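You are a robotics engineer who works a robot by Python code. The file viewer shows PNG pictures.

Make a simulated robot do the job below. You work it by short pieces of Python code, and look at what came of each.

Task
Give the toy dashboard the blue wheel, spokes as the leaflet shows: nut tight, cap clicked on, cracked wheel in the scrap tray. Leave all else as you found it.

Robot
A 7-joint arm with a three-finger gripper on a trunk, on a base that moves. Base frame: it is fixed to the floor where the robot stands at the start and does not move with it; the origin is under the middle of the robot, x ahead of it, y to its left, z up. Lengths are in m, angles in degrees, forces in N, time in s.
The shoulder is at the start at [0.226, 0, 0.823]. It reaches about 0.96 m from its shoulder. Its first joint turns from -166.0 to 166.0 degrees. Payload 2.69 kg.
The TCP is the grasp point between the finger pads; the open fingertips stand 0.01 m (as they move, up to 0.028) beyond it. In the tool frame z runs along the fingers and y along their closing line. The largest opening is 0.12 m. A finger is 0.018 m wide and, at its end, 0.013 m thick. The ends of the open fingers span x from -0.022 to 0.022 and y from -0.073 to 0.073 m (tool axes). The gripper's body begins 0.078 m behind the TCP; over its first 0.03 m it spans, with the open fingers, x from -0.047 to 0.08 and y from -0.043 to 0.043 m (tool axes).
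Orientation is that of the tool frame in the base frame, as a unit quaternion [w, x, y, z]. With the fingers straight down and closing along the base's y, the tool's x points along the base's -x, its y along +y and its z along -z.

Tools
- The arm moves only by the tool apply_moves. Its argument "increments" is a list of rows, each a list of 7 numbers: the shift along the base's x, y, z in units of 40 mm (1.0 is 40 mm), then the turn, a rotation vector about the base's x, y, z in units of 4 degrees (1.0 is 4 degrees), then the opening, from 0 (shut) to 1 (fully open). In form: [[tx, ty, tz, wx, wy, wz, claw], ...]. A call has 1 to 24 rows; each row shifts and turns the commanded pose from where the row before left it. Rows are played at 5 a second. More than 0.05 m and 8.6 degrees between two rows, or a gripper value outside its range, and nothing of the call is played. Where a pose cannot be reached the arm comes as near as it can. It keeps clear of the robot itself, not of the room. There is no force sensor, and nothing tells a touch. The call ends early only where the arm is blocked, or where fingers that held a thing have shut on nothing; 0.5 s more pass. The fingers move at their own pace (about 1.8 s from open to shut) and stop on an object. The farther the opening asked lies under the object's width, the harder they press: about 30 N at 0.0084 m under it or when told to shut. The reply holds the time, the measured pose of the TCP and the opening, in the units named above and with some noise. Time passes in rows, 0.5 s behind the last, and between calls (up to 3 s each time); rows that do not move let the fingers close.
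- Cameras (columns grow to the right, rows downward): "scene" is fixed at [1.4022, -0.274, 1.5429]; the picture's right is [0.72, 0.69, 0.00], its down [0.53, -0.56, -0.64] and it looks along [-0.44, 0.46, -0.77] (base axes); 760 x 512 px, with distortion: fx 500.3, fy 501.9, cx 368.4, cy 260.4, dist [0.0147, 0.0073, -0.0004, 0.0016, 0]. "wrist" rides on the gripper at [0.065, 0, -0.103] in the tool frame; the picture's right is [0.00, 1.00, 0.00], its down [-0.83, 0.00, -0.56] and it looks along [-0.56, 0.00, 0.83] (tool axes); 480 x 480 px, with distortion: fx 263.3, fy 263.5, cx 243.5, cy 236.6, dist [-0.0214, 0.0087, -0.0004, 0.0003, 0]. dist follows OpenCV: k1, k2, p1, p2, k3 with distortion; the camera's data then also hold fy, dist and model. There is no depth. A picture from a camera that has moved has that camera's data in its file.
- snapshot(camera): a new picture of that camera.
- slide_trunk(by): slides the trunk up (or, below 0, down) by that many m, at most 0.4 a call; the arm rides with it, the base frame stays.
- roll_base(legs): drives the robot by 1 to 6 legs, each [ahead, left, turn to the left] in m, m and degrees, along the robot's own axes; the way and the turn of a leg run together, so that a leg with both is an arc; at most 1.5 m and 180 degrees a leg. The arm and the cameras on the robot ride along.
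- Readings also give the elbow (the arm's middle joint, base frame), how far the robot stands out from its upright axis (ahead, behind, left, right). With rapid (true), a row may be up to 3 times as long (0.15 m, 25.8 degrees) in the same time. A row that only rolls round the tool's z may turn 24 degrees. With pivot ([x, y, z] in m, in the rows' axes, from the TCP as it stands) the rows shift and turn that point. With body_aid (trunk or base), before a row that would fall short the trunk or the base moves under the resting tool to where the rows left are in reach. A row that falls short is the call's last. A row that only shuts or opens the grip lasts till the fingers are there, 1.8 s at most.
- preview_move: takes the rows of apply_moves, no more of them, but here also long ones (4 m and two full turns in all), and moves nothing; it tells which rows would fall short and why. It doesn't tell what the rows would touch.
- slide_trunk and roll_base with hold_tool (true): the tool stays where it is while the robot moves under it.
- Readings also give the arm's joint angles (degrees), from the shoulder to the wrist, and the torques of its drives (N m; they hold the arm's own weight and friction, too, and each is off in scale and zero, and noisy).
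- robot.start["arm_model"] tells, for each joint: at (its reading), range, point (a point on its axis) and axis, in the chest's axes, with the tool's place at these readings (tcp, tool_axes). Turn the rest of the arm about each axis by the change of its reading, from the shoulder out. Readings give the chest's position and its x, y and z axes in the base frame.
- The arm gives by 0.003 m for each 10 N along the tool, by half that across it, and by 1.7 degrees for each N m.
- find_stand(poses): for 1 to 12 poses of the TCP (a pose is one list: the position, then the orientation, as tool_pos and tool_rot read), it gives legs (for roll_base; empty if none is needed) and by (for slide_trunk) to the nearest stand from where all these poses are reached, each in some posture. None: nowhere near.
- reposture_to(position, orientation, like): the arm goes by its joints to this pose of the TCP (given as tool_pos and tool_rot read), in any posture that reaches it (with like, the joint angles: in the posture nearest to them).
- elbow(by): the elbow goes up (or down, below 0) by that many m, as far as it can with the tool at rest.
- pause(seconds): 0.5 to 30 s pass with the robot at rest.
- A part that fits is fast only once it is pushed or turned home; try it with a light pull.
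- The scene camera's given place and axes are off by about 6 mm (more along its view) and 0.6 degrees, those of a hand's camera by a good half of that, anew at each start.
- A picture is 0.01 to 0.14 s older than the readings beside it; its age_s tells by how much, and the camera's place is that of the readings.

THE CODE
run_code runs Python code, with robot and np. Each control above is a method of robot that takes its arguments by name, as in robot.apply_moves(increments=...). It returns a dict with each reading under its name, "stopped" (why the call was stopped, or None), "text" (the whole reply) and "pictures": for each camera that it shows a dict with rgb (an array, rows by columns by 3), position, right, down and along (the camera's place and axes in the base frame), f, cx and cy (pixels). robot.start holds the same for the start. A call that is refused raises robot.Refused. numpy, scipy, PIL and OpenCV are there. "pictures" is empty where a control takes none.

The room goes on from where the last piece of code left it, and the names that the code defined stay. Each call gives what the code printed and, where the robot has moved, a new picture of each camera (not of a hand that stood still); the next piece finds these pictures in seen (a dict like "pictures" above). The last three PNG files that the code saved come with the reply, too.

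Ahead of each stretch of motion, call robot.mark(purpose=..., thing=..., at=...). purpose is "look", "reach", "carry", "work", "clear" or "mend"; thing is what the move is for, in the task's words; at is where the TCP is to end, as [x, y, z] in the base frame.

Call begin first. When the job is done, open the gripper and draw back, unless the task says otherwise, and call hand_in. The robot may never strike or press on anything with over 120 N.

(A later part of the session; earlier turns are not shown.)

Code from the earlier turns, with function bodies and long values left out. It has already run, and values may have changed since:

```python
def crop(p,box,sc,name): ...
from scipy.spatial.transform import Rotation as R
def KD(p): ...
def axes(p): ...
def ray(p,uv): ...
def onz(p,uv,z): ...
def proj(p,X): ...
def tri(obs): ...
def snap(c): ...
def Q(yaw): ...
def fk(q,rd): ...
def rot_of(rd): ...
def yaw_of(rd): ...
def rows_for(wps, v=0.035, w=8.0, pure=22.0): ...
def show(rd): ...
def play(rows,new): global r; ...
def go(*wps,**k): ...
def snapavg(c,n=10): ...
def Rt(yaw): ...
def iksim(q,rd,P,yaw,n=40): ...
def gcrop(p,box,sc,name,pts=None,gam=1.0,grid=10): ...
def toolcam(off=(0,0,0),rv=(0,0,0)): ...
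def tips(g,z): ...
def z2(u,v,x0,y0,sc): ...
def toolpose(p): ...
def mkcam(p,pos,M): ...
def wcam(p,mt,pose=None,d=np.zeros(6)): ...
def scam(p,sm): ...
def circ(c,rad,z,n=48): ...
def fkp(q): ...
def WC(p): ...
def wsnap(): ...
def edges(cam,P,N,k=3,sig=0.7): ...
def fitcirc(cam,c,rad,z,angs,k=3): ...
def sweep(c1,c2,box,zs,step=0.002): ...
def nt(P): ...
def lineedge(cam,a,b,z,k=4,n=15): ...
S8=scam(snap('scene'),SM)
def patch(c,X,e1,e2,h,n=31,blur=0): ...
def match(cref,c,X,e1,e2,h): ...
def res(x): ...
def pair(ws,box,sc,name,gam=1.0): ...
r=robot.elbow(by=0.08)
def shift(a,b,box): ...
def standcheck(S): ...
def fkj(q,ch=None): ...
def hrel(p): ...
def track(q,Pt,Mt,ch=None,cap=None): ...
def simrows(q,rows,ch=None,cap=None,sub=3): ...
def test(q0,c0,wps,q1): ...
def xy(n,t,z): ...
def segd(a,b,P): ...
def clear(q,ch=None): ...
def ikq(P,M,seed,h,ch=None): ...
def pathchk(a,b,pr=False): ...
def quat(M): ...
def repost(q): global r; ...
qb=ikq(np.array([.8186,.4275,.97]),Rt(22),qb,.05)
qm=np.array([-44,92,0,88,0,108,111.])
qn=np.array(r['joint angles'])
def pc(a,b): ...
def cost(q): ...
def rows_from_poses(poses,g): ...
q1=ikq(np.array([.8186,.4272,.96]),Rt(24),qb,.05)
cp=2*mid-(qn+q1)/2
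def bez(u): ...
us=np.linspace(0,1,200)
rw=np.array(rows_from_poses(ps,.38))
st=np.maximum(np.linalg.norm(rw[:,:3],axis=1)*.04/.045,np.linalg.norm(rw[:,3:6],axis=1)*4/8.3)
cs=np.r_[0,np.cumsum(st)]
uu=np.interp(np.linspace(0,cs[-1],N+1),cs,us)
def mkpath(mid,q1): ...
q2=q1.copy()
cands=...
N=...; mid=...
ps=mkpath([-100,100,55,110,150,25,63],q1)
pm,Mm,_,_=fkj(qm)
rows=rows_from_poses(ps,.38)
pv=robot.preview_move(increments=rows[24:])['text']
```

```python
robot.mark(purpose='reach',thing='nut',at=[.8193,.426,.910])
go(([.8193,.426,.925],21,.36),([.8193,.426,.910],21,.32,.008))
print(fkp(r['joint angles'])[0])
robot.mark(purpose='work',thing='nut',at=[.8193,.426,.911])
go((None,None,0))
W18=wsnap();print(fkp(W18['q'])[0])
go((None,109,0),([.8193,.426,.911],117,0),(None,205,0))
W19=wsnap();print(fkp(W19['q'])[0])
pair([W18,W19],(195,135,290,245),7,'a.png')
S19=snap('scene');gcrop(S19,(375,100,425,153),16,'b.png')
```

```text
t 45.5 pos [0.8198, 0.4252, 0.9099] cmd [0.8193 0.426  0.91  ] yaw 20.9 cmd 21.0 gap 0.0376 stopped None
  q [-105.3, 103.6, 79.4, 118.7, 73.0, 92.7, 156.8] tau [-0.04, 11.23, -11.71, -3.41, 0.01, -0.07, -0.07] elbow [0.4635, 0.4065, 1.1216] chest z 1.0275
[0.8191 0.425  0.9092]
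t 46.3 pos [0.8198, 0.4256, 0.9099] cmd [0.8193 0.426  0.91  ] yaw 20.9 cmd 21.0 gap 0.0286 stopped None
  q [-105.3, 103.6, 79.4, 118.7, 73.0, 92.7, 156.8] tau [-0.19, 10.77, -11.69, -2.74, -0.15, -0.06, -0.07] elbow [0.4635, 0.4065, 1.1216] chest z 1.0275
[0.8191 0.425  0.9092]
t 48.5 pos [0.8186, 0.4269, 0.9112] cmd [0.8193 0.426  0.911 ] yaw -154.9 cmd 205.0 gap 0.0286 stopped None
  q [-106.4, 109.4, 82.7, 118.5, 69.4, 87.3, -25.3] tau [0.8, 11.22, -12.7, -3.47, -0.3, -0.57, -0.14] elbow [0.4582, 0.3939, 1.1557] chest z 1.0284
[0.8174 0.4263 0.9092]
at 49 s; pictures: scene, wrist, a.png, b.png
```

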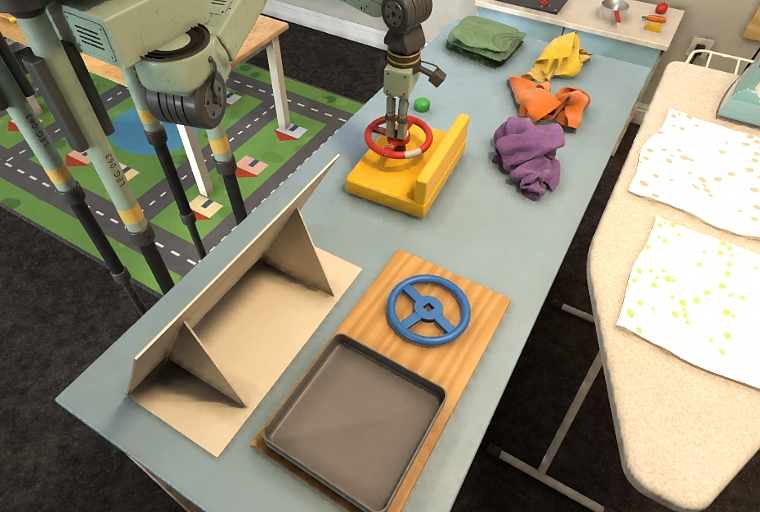

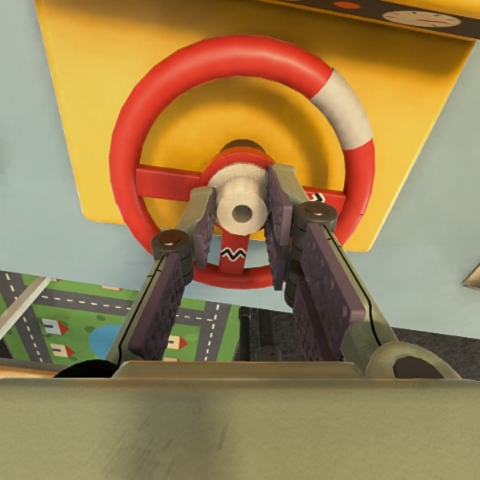

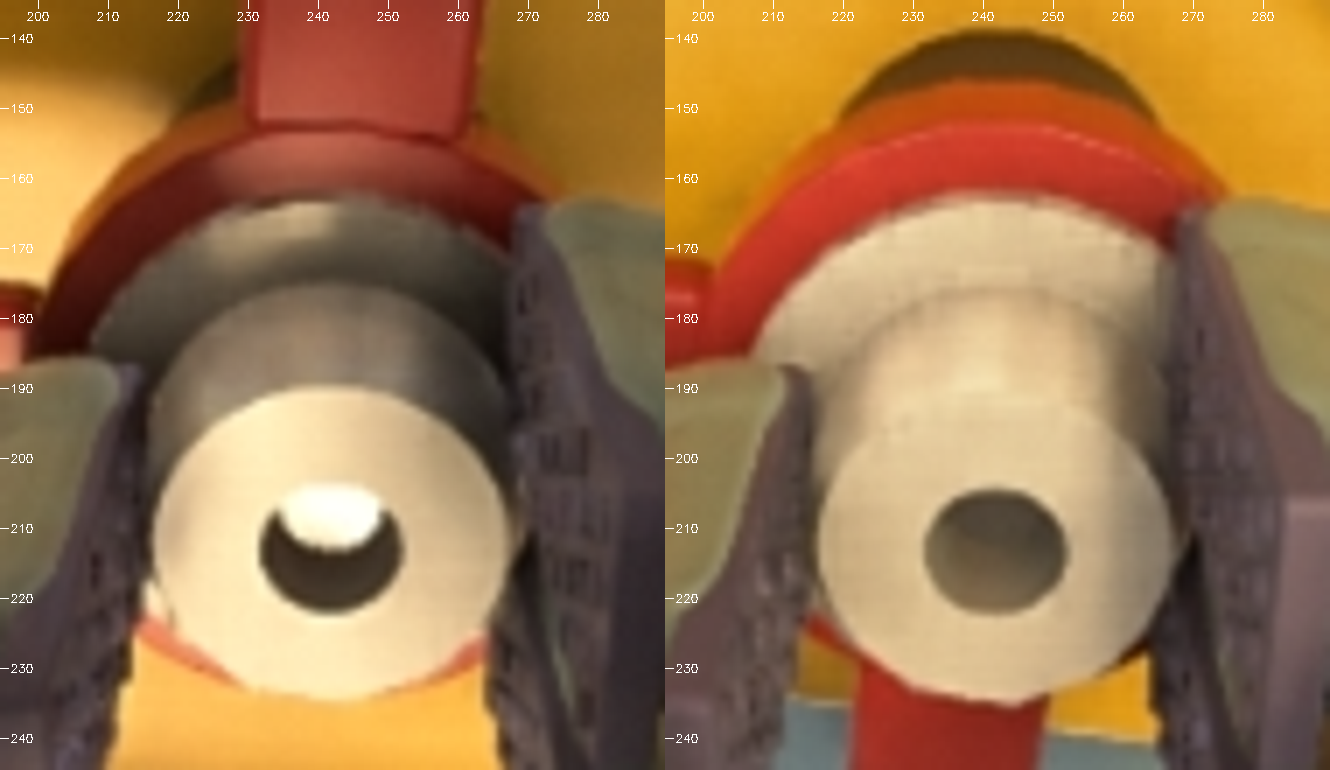

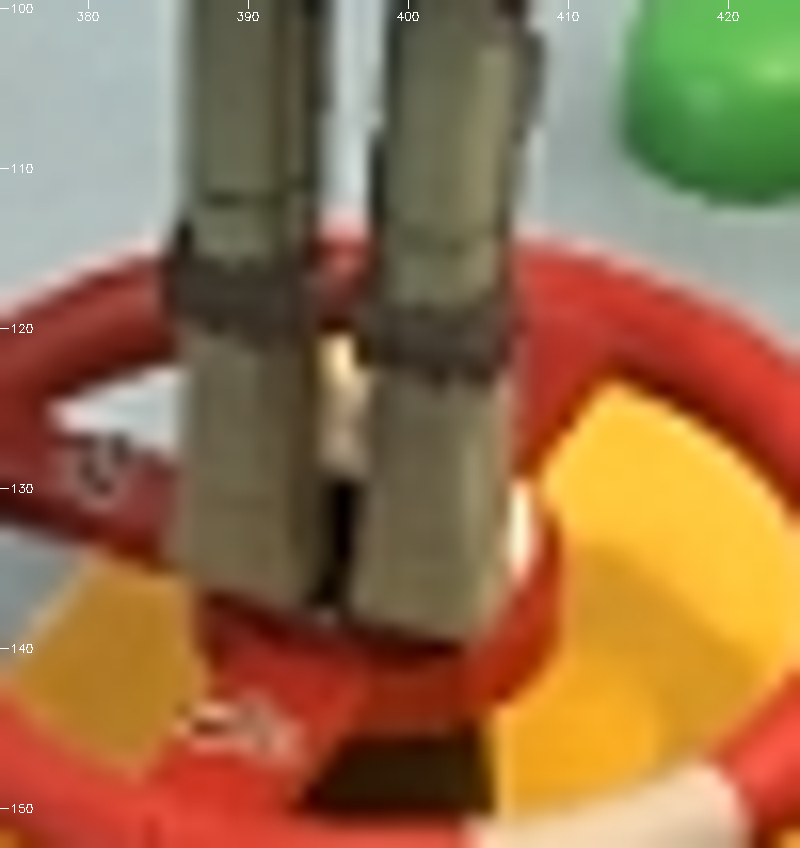

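```python
go((None,333,0),([.8190,.4262,.9125],341,0))
W20=wsnap();print(fkp(W20['q'])[0])
go(([.8190,.4262,.9155],341,0))
W21=wsnap();print(fkp(W21['q'])[0])
pair([W20,W21],(195,135,290,245),7,'a.png')
gcrop(snap('scene'),(375,100,425,153),16,'b.png')
```

```text
t 50.3 pos [0.8197, 0.4265, 0.9116] cmd [0.819  0.4262 0.9125] yaw -19.0 cmd 341.0 gap 0.0286 stopped None
  q [-106.8, 111.3, 83.5, 118.6, 68.0, 85.3, -160.4] tau [0.77, 11.22, -12.4, -5.4, 0.32, -0.6, -0.11] elbow [0.4594, 0.3902, 1.163] chest z 1.0278
[0.8182 0.4253 0.9104]
t 50.7 pos [0.8205, 0.4258, 0.9112] cmd [0.819  0.4262 0.9155] yaw -19.0 cmd 341.0 gap 0.0286 stopped None
  q [-106.6, 111.4, 83.4, 118.3, 67.7, 85.5, -160.4] tau [-0.18, 11.86, -14.71, -5.79, 0.3, -0.08, 0.0] elbow [0.4613, 0.3888, 1.1635] chest z 1.0276
[0.8192 0.4252 0.9121]
at 51 s; pictures: scene, wrist, a.png, b.png
```

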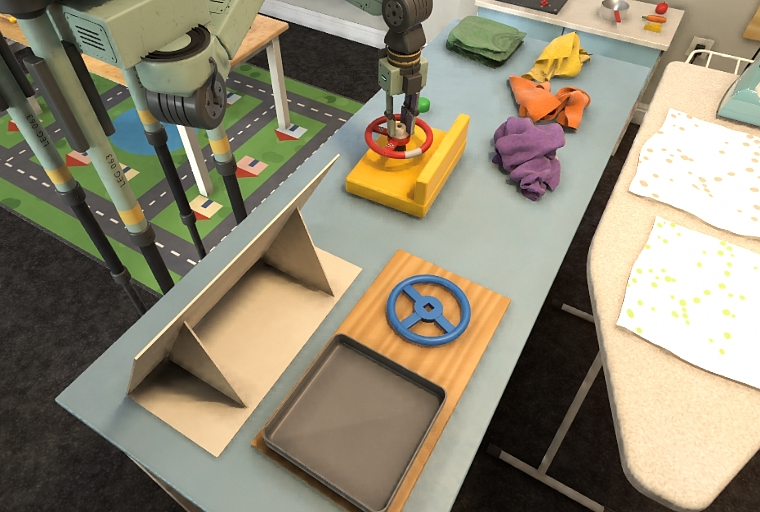

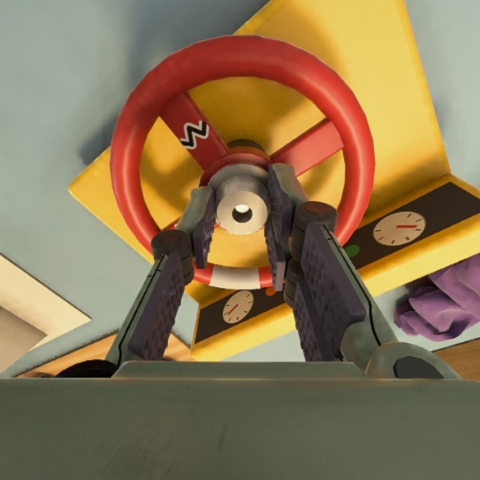

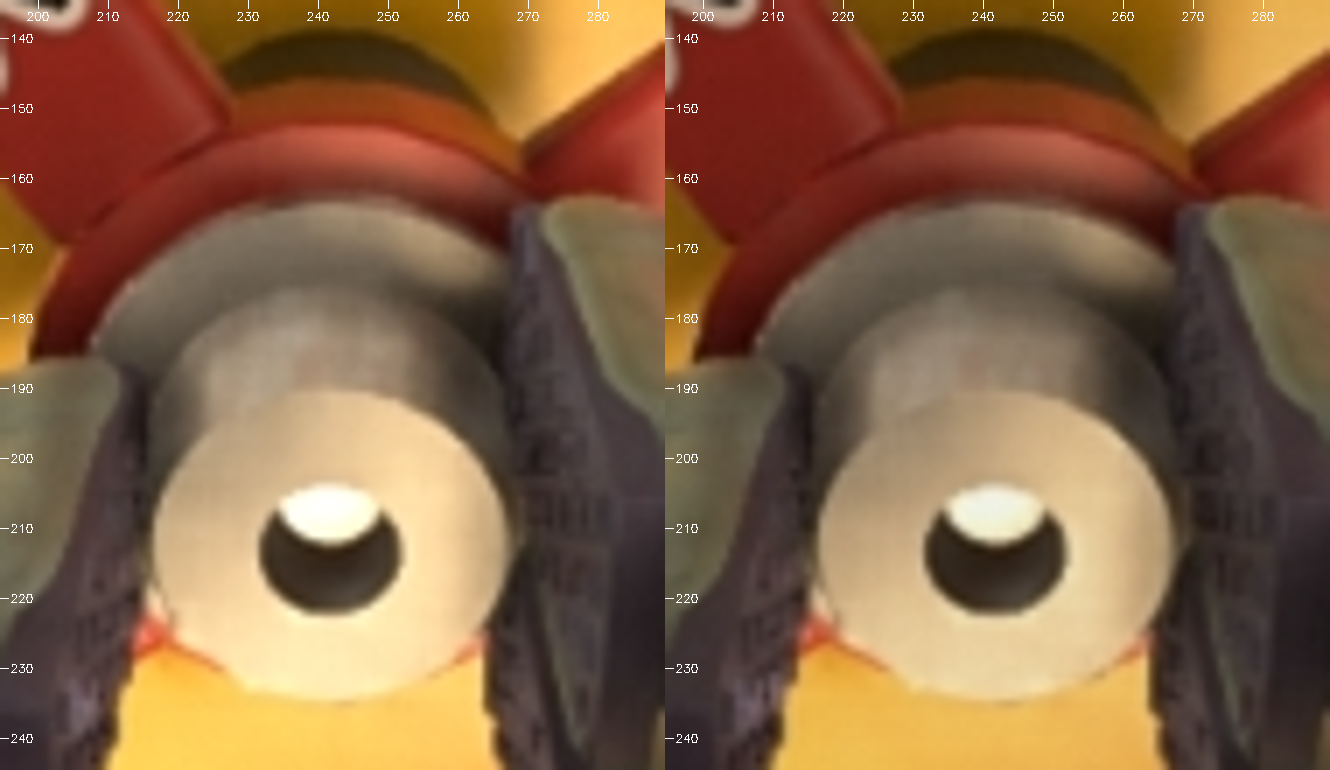

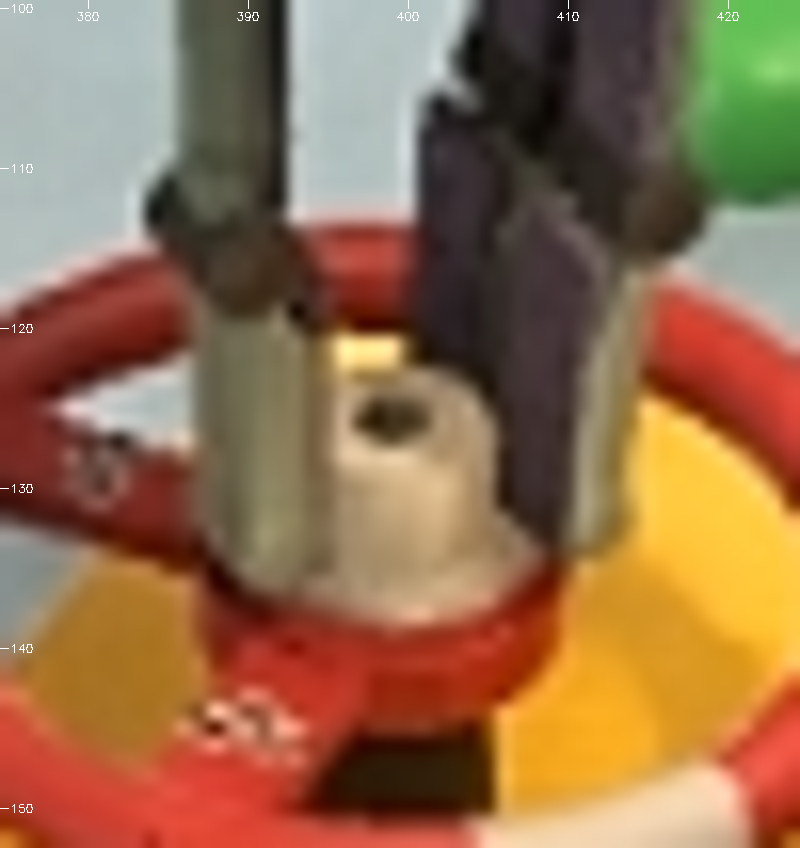

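```python
robot.mark(purpose='work',thing='nut',at=[.819,.4264,.915])
go(([.8190,.4264,.912],None,0),(None,None,.34),(None,21,.34),(None,None,0))
W22=wsnap();print(fkp(W22['q'])[0])
go(([.8190,.4264,.9135],29,0),(None,183,0),([.8190,.4264,.915],191,0))
W23=wsnap();print(fkp(W23['q'])[0])
pair([W22,W23],(195,135,290,245),7,'a.png')
```

```text
t 55.4 pos [0.8204, 0.4259, 0.9109] cmd [0.819  0.4264 0.912 ] yaw 20.9 cmd 21.0 gap 0.0286 stopped None
  q [-103.7, 95.7, 74.6, 118.6, 77.4, 100.3, 155.0] tau [-0.81, 11.16, -11.54, -2.83, 0.24, 0.23, -0.14] elbow [0.467, 0.4178, 1.0738] chest z 1.028
[0.8194 0.4258 0.9112]
t 57.7 pos [0.8185, 0.4277, 0.9132] cmd [0.819  0.4264 0.915 ] yaw -168.5 cmd 191.0 gap 0.0284 stopped None
  q [-106.3, 108.3, 81.6, 118.5, 70.0, 88.7, -12.0] tau [0.85, 10.92, -14.38, -4.57, 0.11, -1.22, -0.07] elbow [0.4573, 0.3942, 1.1451] chest z 1.0278
[0.8174 0.4261 0.9121]
at 58 s; pictures: scene, wrist, a.png
```

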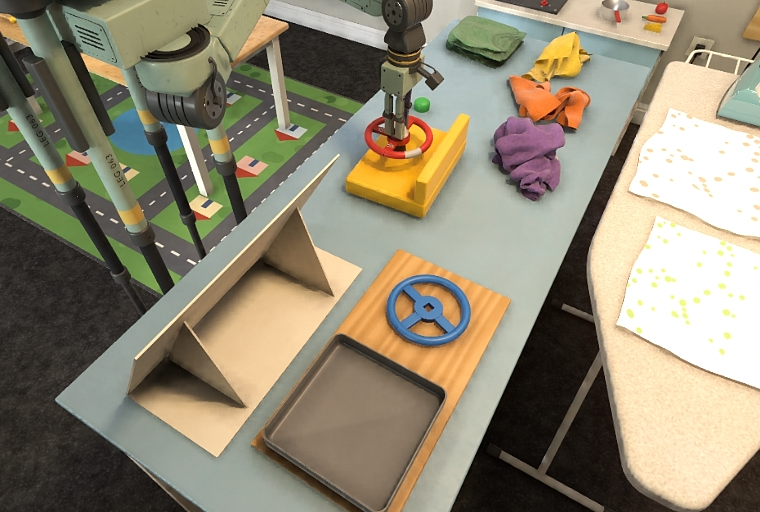

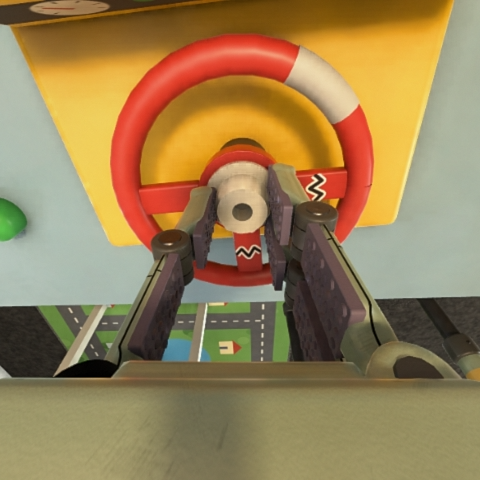

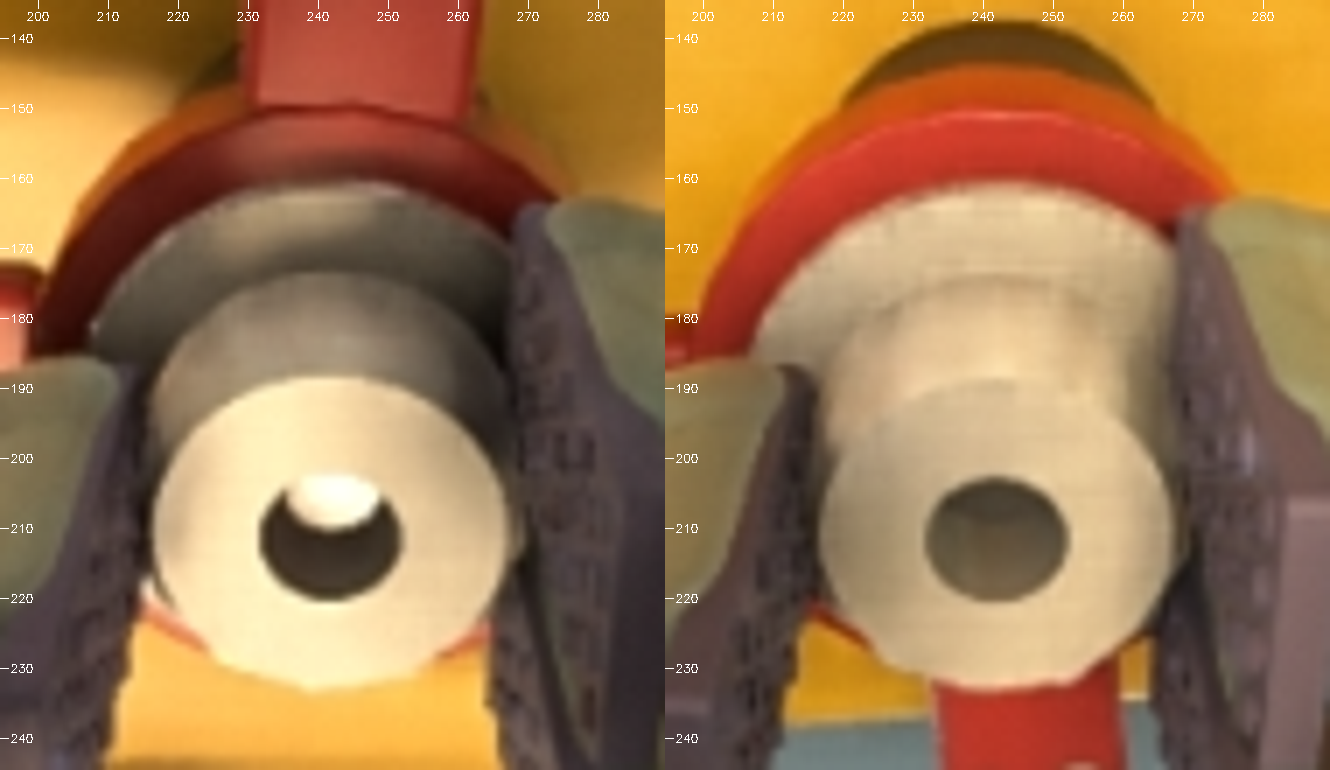

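```python
go((None,341,0))
W24=wsnap();print(fkp(W24['q'])[0])
pair([W21,W24],(195,135,290,245),7,'a.png')
gcrop(snap('scene'),(375,100,425,153),16,'b.png')
```

```text
t 59.5 pos [0.8199, 0.4256, 0.9138] cmd [0.819  0.4264 0.915 ] yaw -18.6 cmd 341.0 gap 0.0284 stopped None
  q [-106.8, 110.2, 82.3, 118.6, 68.6, 86.7, -161.2] tau [-1.18, 11.85, -12.76, -5.35, 0.37, 0.28, -0.13] elbow [0.4624, 0.391, 1.1562] chest z 1.0264
[0.8181 0.4252 0.914 ]
at 59 s; pictures: scene, wrist, a.png, b.png
```

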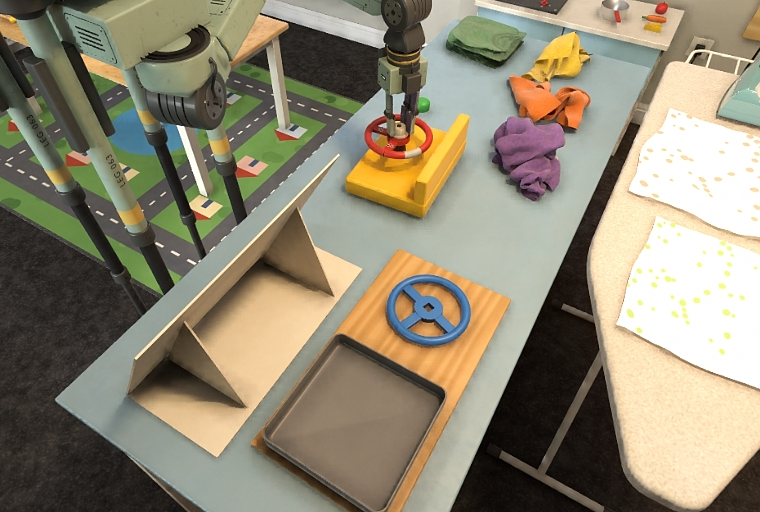

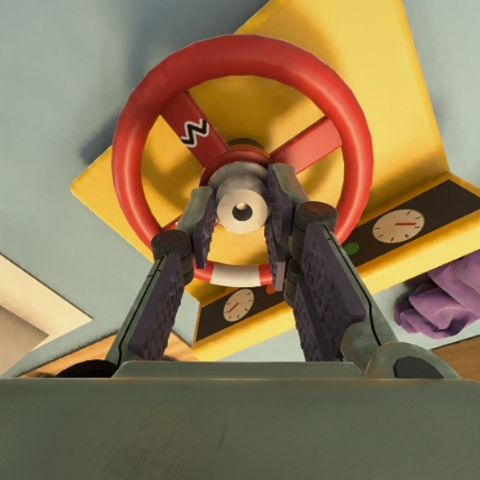

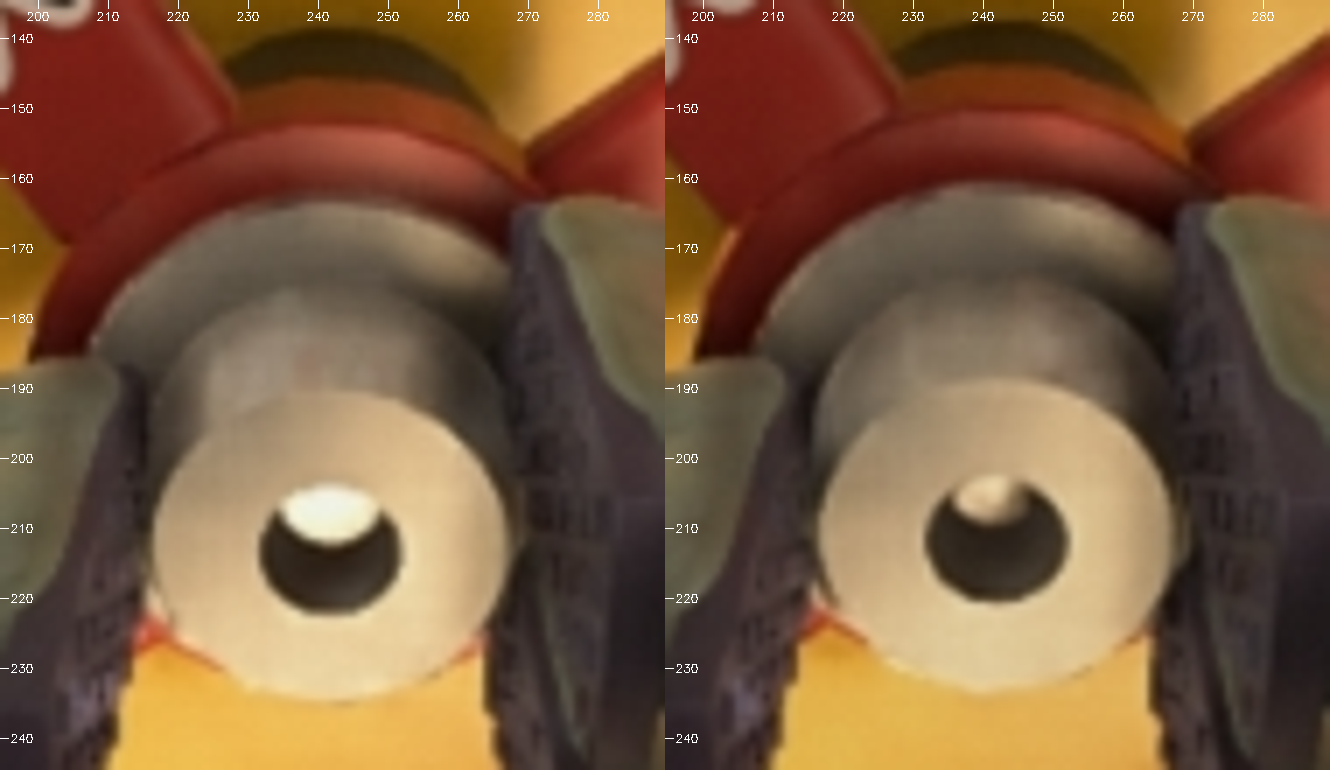

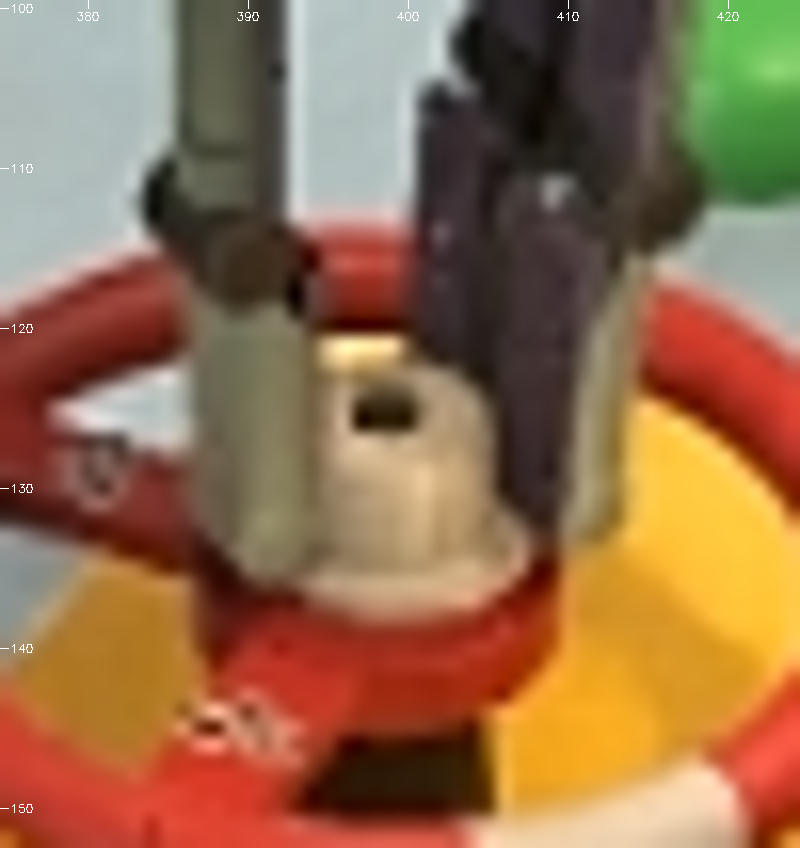

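```python
go(([.8190,.4264,.9185],341,0))
W25=wsnap();print(fkp(W25['q'])[0])
pair([W24,W25],(195,135,290,245),7,'a.png')
gcrop(snap('scene'),(375,100,425,153),16,'b.png')
```

```text
t 60.1 pos [0.8184, 0.4275, 0.9155] cmd [0.819  0.4264 0.9185] yaw -18.5 cmd 341.0 gap 0.0284 stopped None
  q [-106.7, 110.3, 82.2, 118.1, 68.2, 87.0, -160.9] tau [0.0, 12.61, -15.6, -5.35, 0.06, 0.35, -0.06] elbow [0.4624, 0.391, 1.1562] chest z 1.0263
[0.8182 0.4264 0.9161]
at 60 s; pictures: scene, wrist, a.png, b.png
```

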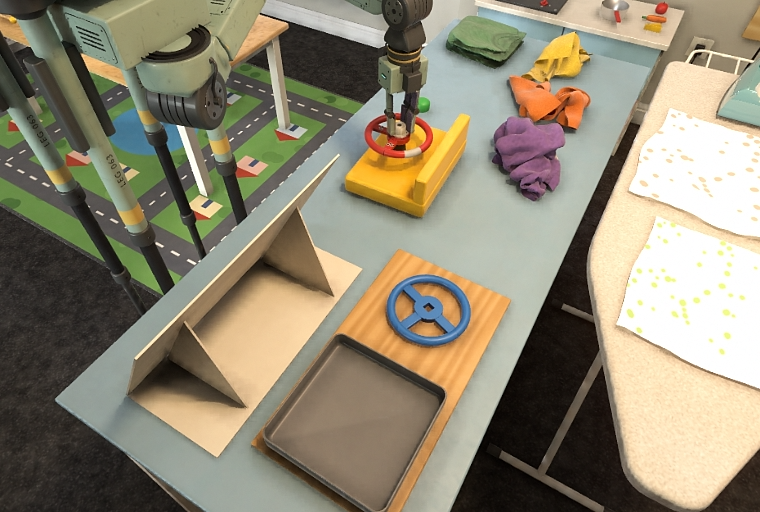

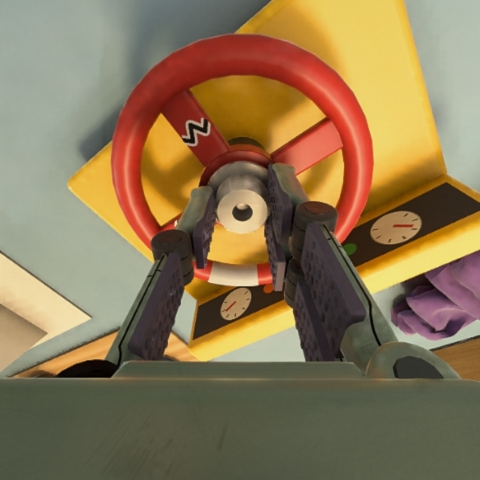

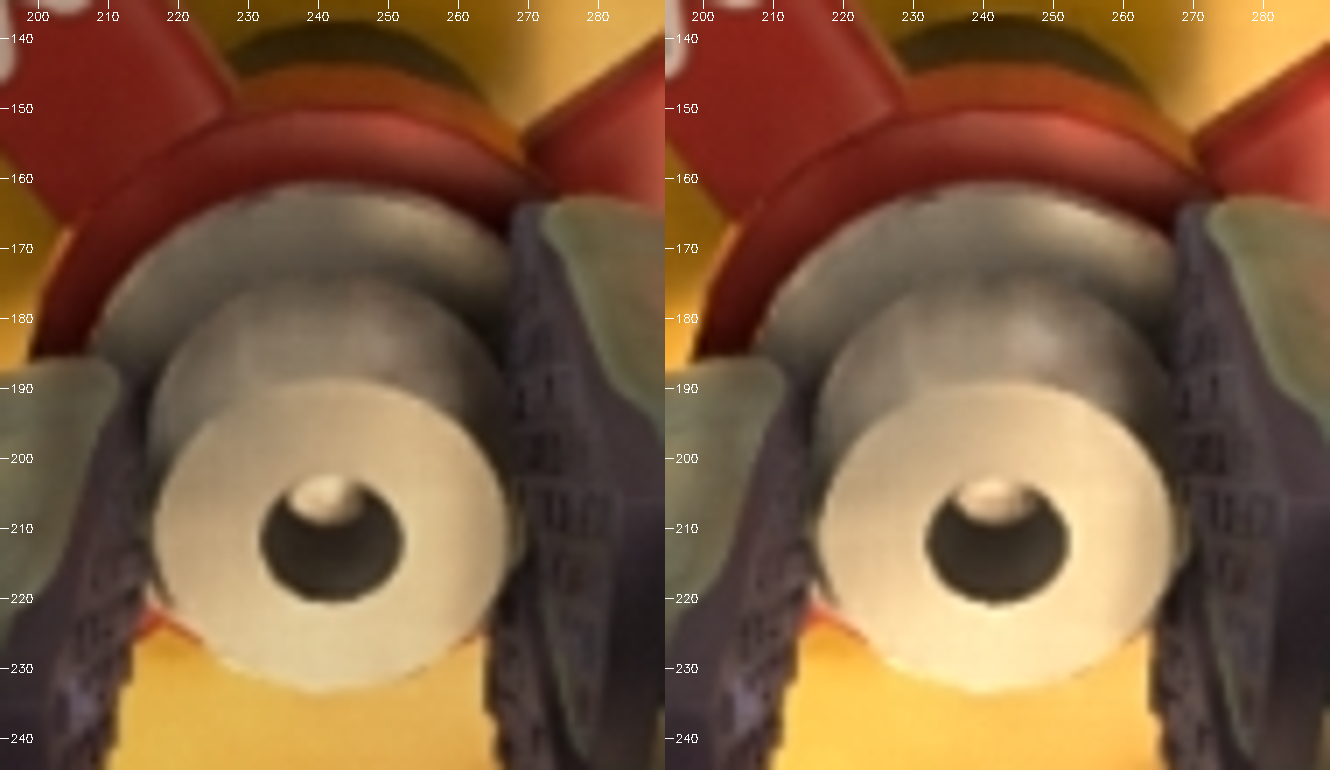

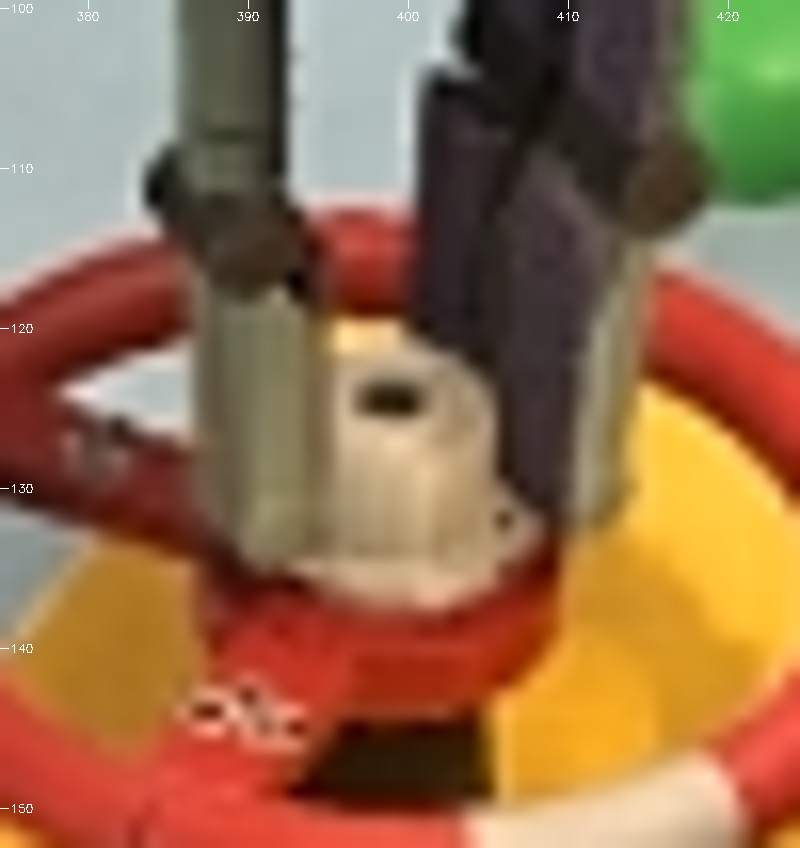

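```python
go(([.8190,.4264,.913],None,0,.003),(None,None,.34),(None,21,.34))
W26=wsnap();print(fkp(W26['q'])[0]);print(fitcirc(W26,[0.8186,0.4262],0.0052,0.896,np.arange(-110,150,10),3)[:2])
go((None,None,0),([.8190,.4264,.9143],29,0),(None,183,0),([.8190,.4264,.9155],191,0))
W27=wsnap();print(fkp(W27['q'])[0])
pair([W26,W27],(195,135,290,245),7,'a.png')
```

```text
t 64.4 pos [0.8194, 0.4267, 0.9133] cmd [0.819  0.4264 0.913 ] yaw 21.1 cmd 21.0 gap 0.0404 stopped None
  q [-104.2, 98.0, 75.7, 118.5, 76.0, 98.5, 155.4] tau [-0.52, 11.61, -11.56, -2.24, 0.1, -0.05, -0.09] elbow [0.4638, 0.4151, 1.0874] chest z 1.028
[0.8186 0.4258 0.9128]
(array([0.8174, 0.4262, 0.0053]), np.float64(2.9931493392177343e-05))
t 67.2 pos [0.8176, 0.4272, 0.9128] cmd [0.819  0.4264 0.9155] yaw -168.4 cmd 191.0 gap 0.0284 stopped None
  q [-106.4, 108.3, 81.3, 118.3, 69.8, 89.0, -11.9] tau [1.64, 11.17, -14.21, -4.21, 0.11, -1.59, -0.08] elbow [0.4562, 0.3965, 1.147] chest z 1.0278
[0.8168 0.4268 0.9144]
at 67 s; pictures: scene, wrist, a.png
```

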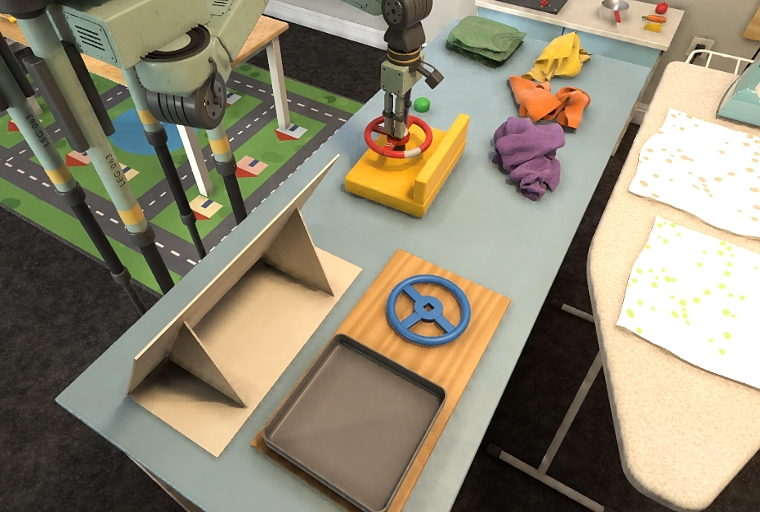

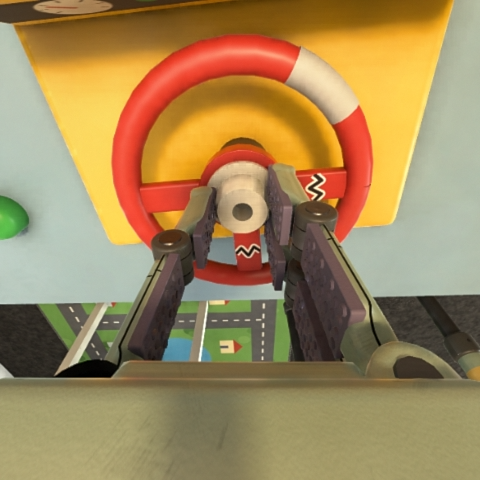

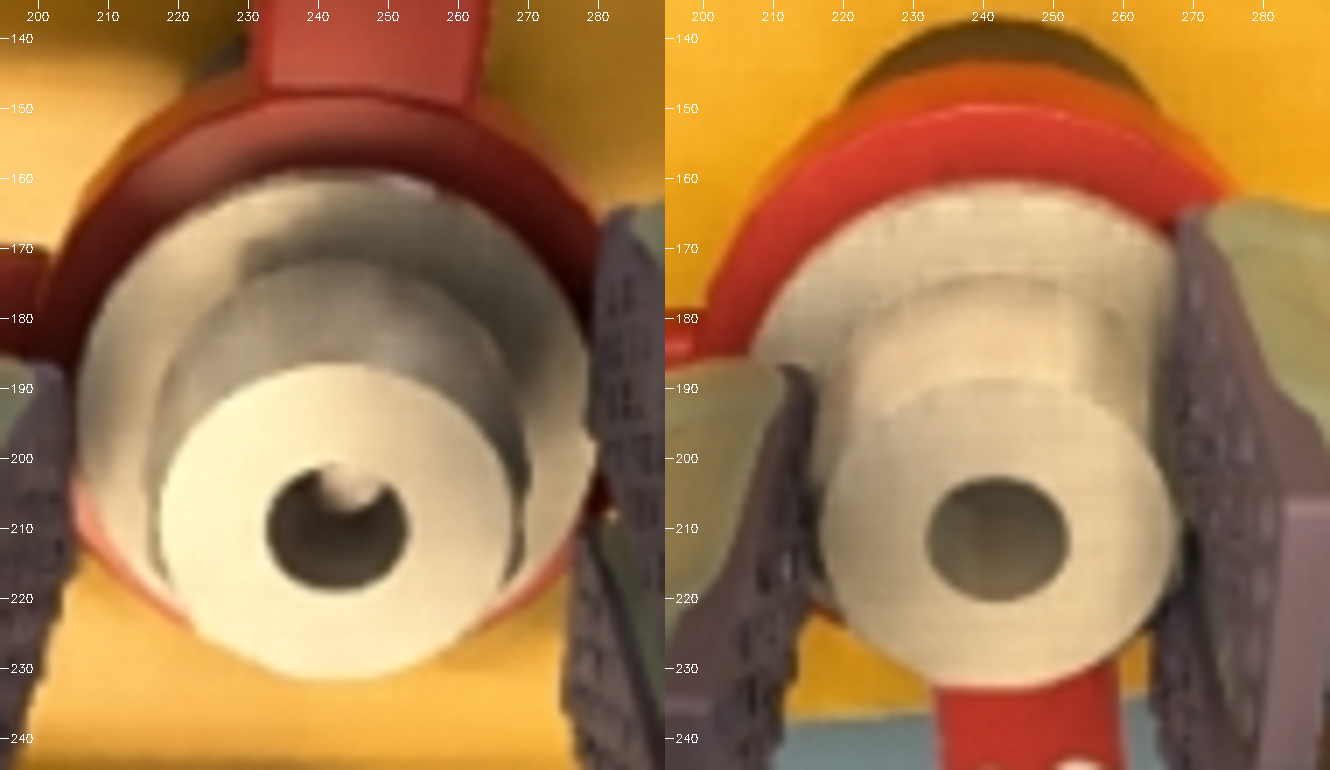

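```python
go(([.8180,.4262,.9160],199,0),(None,335,0),([.8186,.4262,.9168],343,0))
W28=wsnap();print(fkp(W28['q'])[0])
pair([W24,W28],(195,135,290,245),7,'a.png')
S28=snap('scene');pair([S8,S28],(375,100,425,163),14,'b.png')
```

```text
t 69.4 pos [0.8185, 0.4261, 0.9157] cmd [0.8186 0.4262 0.9168] yaw -16.7 cmd 343.0 gap 0.0284 stopped None
  q [-106.8, 110.4, 82.2, 118.4, 68.2, 86.9, -162.9] tau [-0.01, 11.95, -13.98, -5.85, 0.41, -0.39, -0.07] elbow [0.4621, 0.3932, 1.156] chest z 1.0278
[0.8176 0.4251 0.9157]
at 69 s; pictures: scene, wrist, a.png, b.png
```

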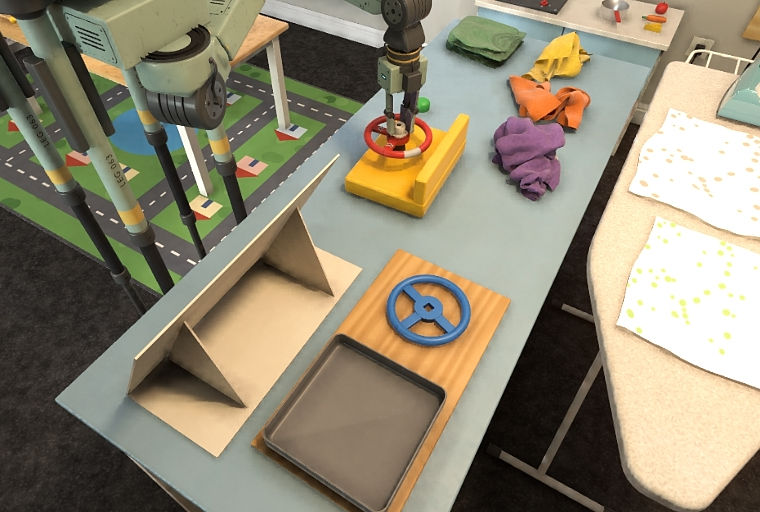

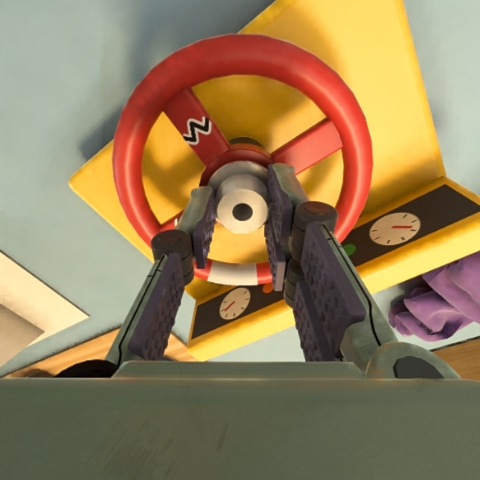

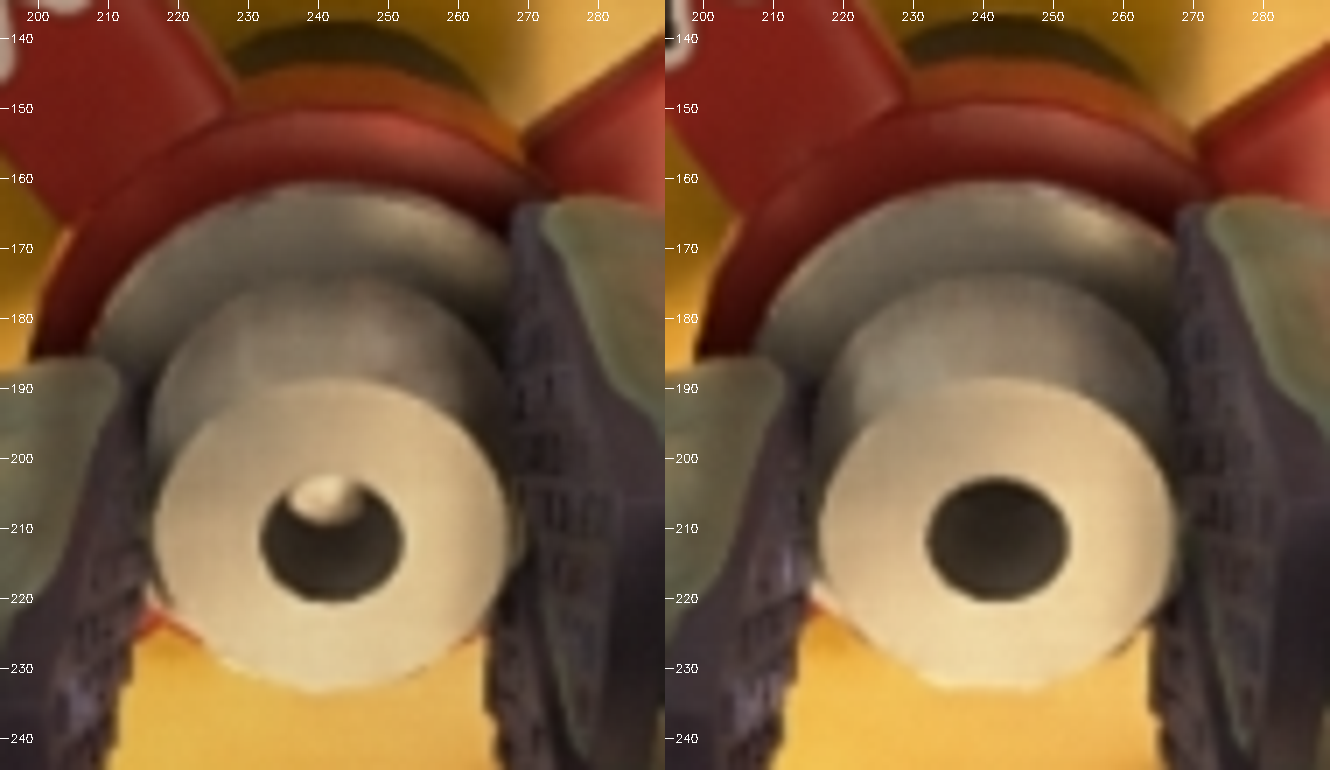

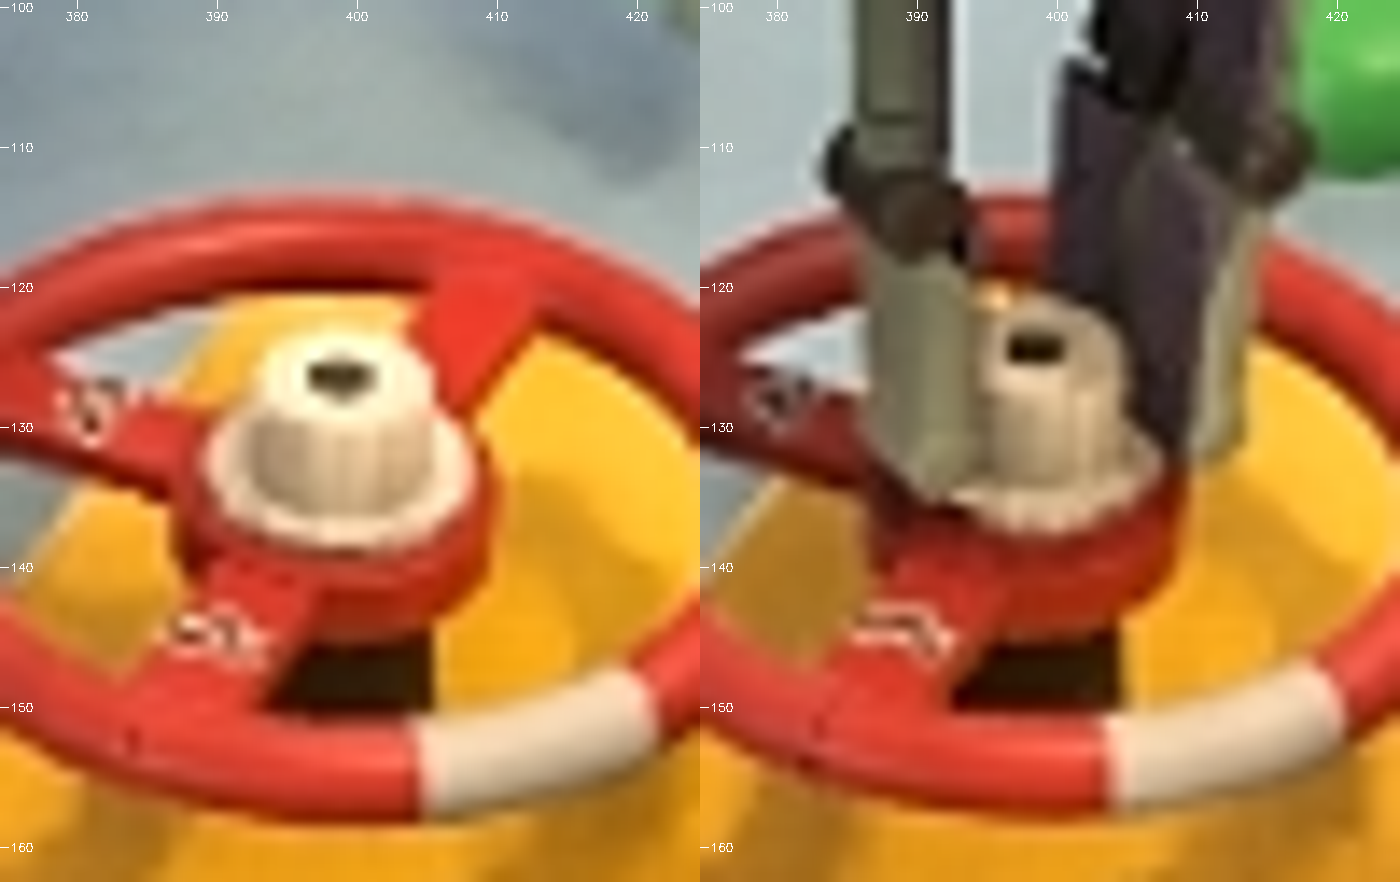

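```python
go(([.8182,.4262,.9145],None,0),(None,None,.34),(None,21,.34))
W29=wsnap();print(fkp(W29['q'])[0]);x=fitcirc(W29,[0.8176,0.4262],0.0052,0.8975,np.arange(-110,150,10),3)[0];print(x)
go((None,None,0),([.8180,.4262,.9158],29,0),(None,183,0),([.8180,.4262,.9172],191,0))
W30=wsnap();print(fkp(W30['q'])[0])
if r['joint torques'][2]<-12.8:
    go((None,335,0),([.8182,.4262,.9183],343,0))
    W30=wsnap();print(fkp(W30['q'])[0])
pair([W29,W30],(195,135,290,245),7,'a.png')
S30=snap('scene');pair([S28,S30],(375,100,425,163),14,'b.png')
```

```text
t 73.4 pos [0.8187, 0.4261, 0.9156] cmd [0.8182 0.4262 0.9145] yaw 21.0 cmd 21.0 gap 0.0409 stopped None
  q [-104.1, 97.4, 75.1, 118.6, 76.3, 99.3, 155.2] tau [-0.09, 11.59, -11.62, -2.05, 0.13, -0.05, -0.1] elbow [0.4633, 0.4144, 1.0825] chest z 1.0286
[0.818  0.4255 0.9142]
[0.8173 0.426  0.0052]
t 76.5 pos [0.8174, 0.4276, 0.9157] cmd [0.818  0.4262 0.9172] yaw -168.6 cmd 191.0 gap 0.0285 stopped None
  q [-106.4, 107.9, 80.9, 118.4, 70.0, 89.6, -11.9] tau [2.36, 11.3, -15.12, -4.0, -0.21, -1.2, -0.13] elbow [0.4589, 0.3958, 1.1472] chest z 1.0285
[0.816  0.4262 0.9152]
t 78.5 pos [0.8194, 0.4257, 0.9176] cmd [0.8182 0.4262 0.9183] yaw -17.1 cmd 343.0 gap 0.0285 stopped None
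  q [-107.0, 109.8, 81.7, 118.5, 68.6, 87.4, -162.7] tau [-0.05, 12.23, -15.17, -5.37, 0.43, 0.1, -0.08] elbow [0.4567, 0.3945, 1.1545] chest z 1.0284
[0.8167 0.4257 0.9165]
at 78 s; pictures: scene, wrist, a.png, b.png
```

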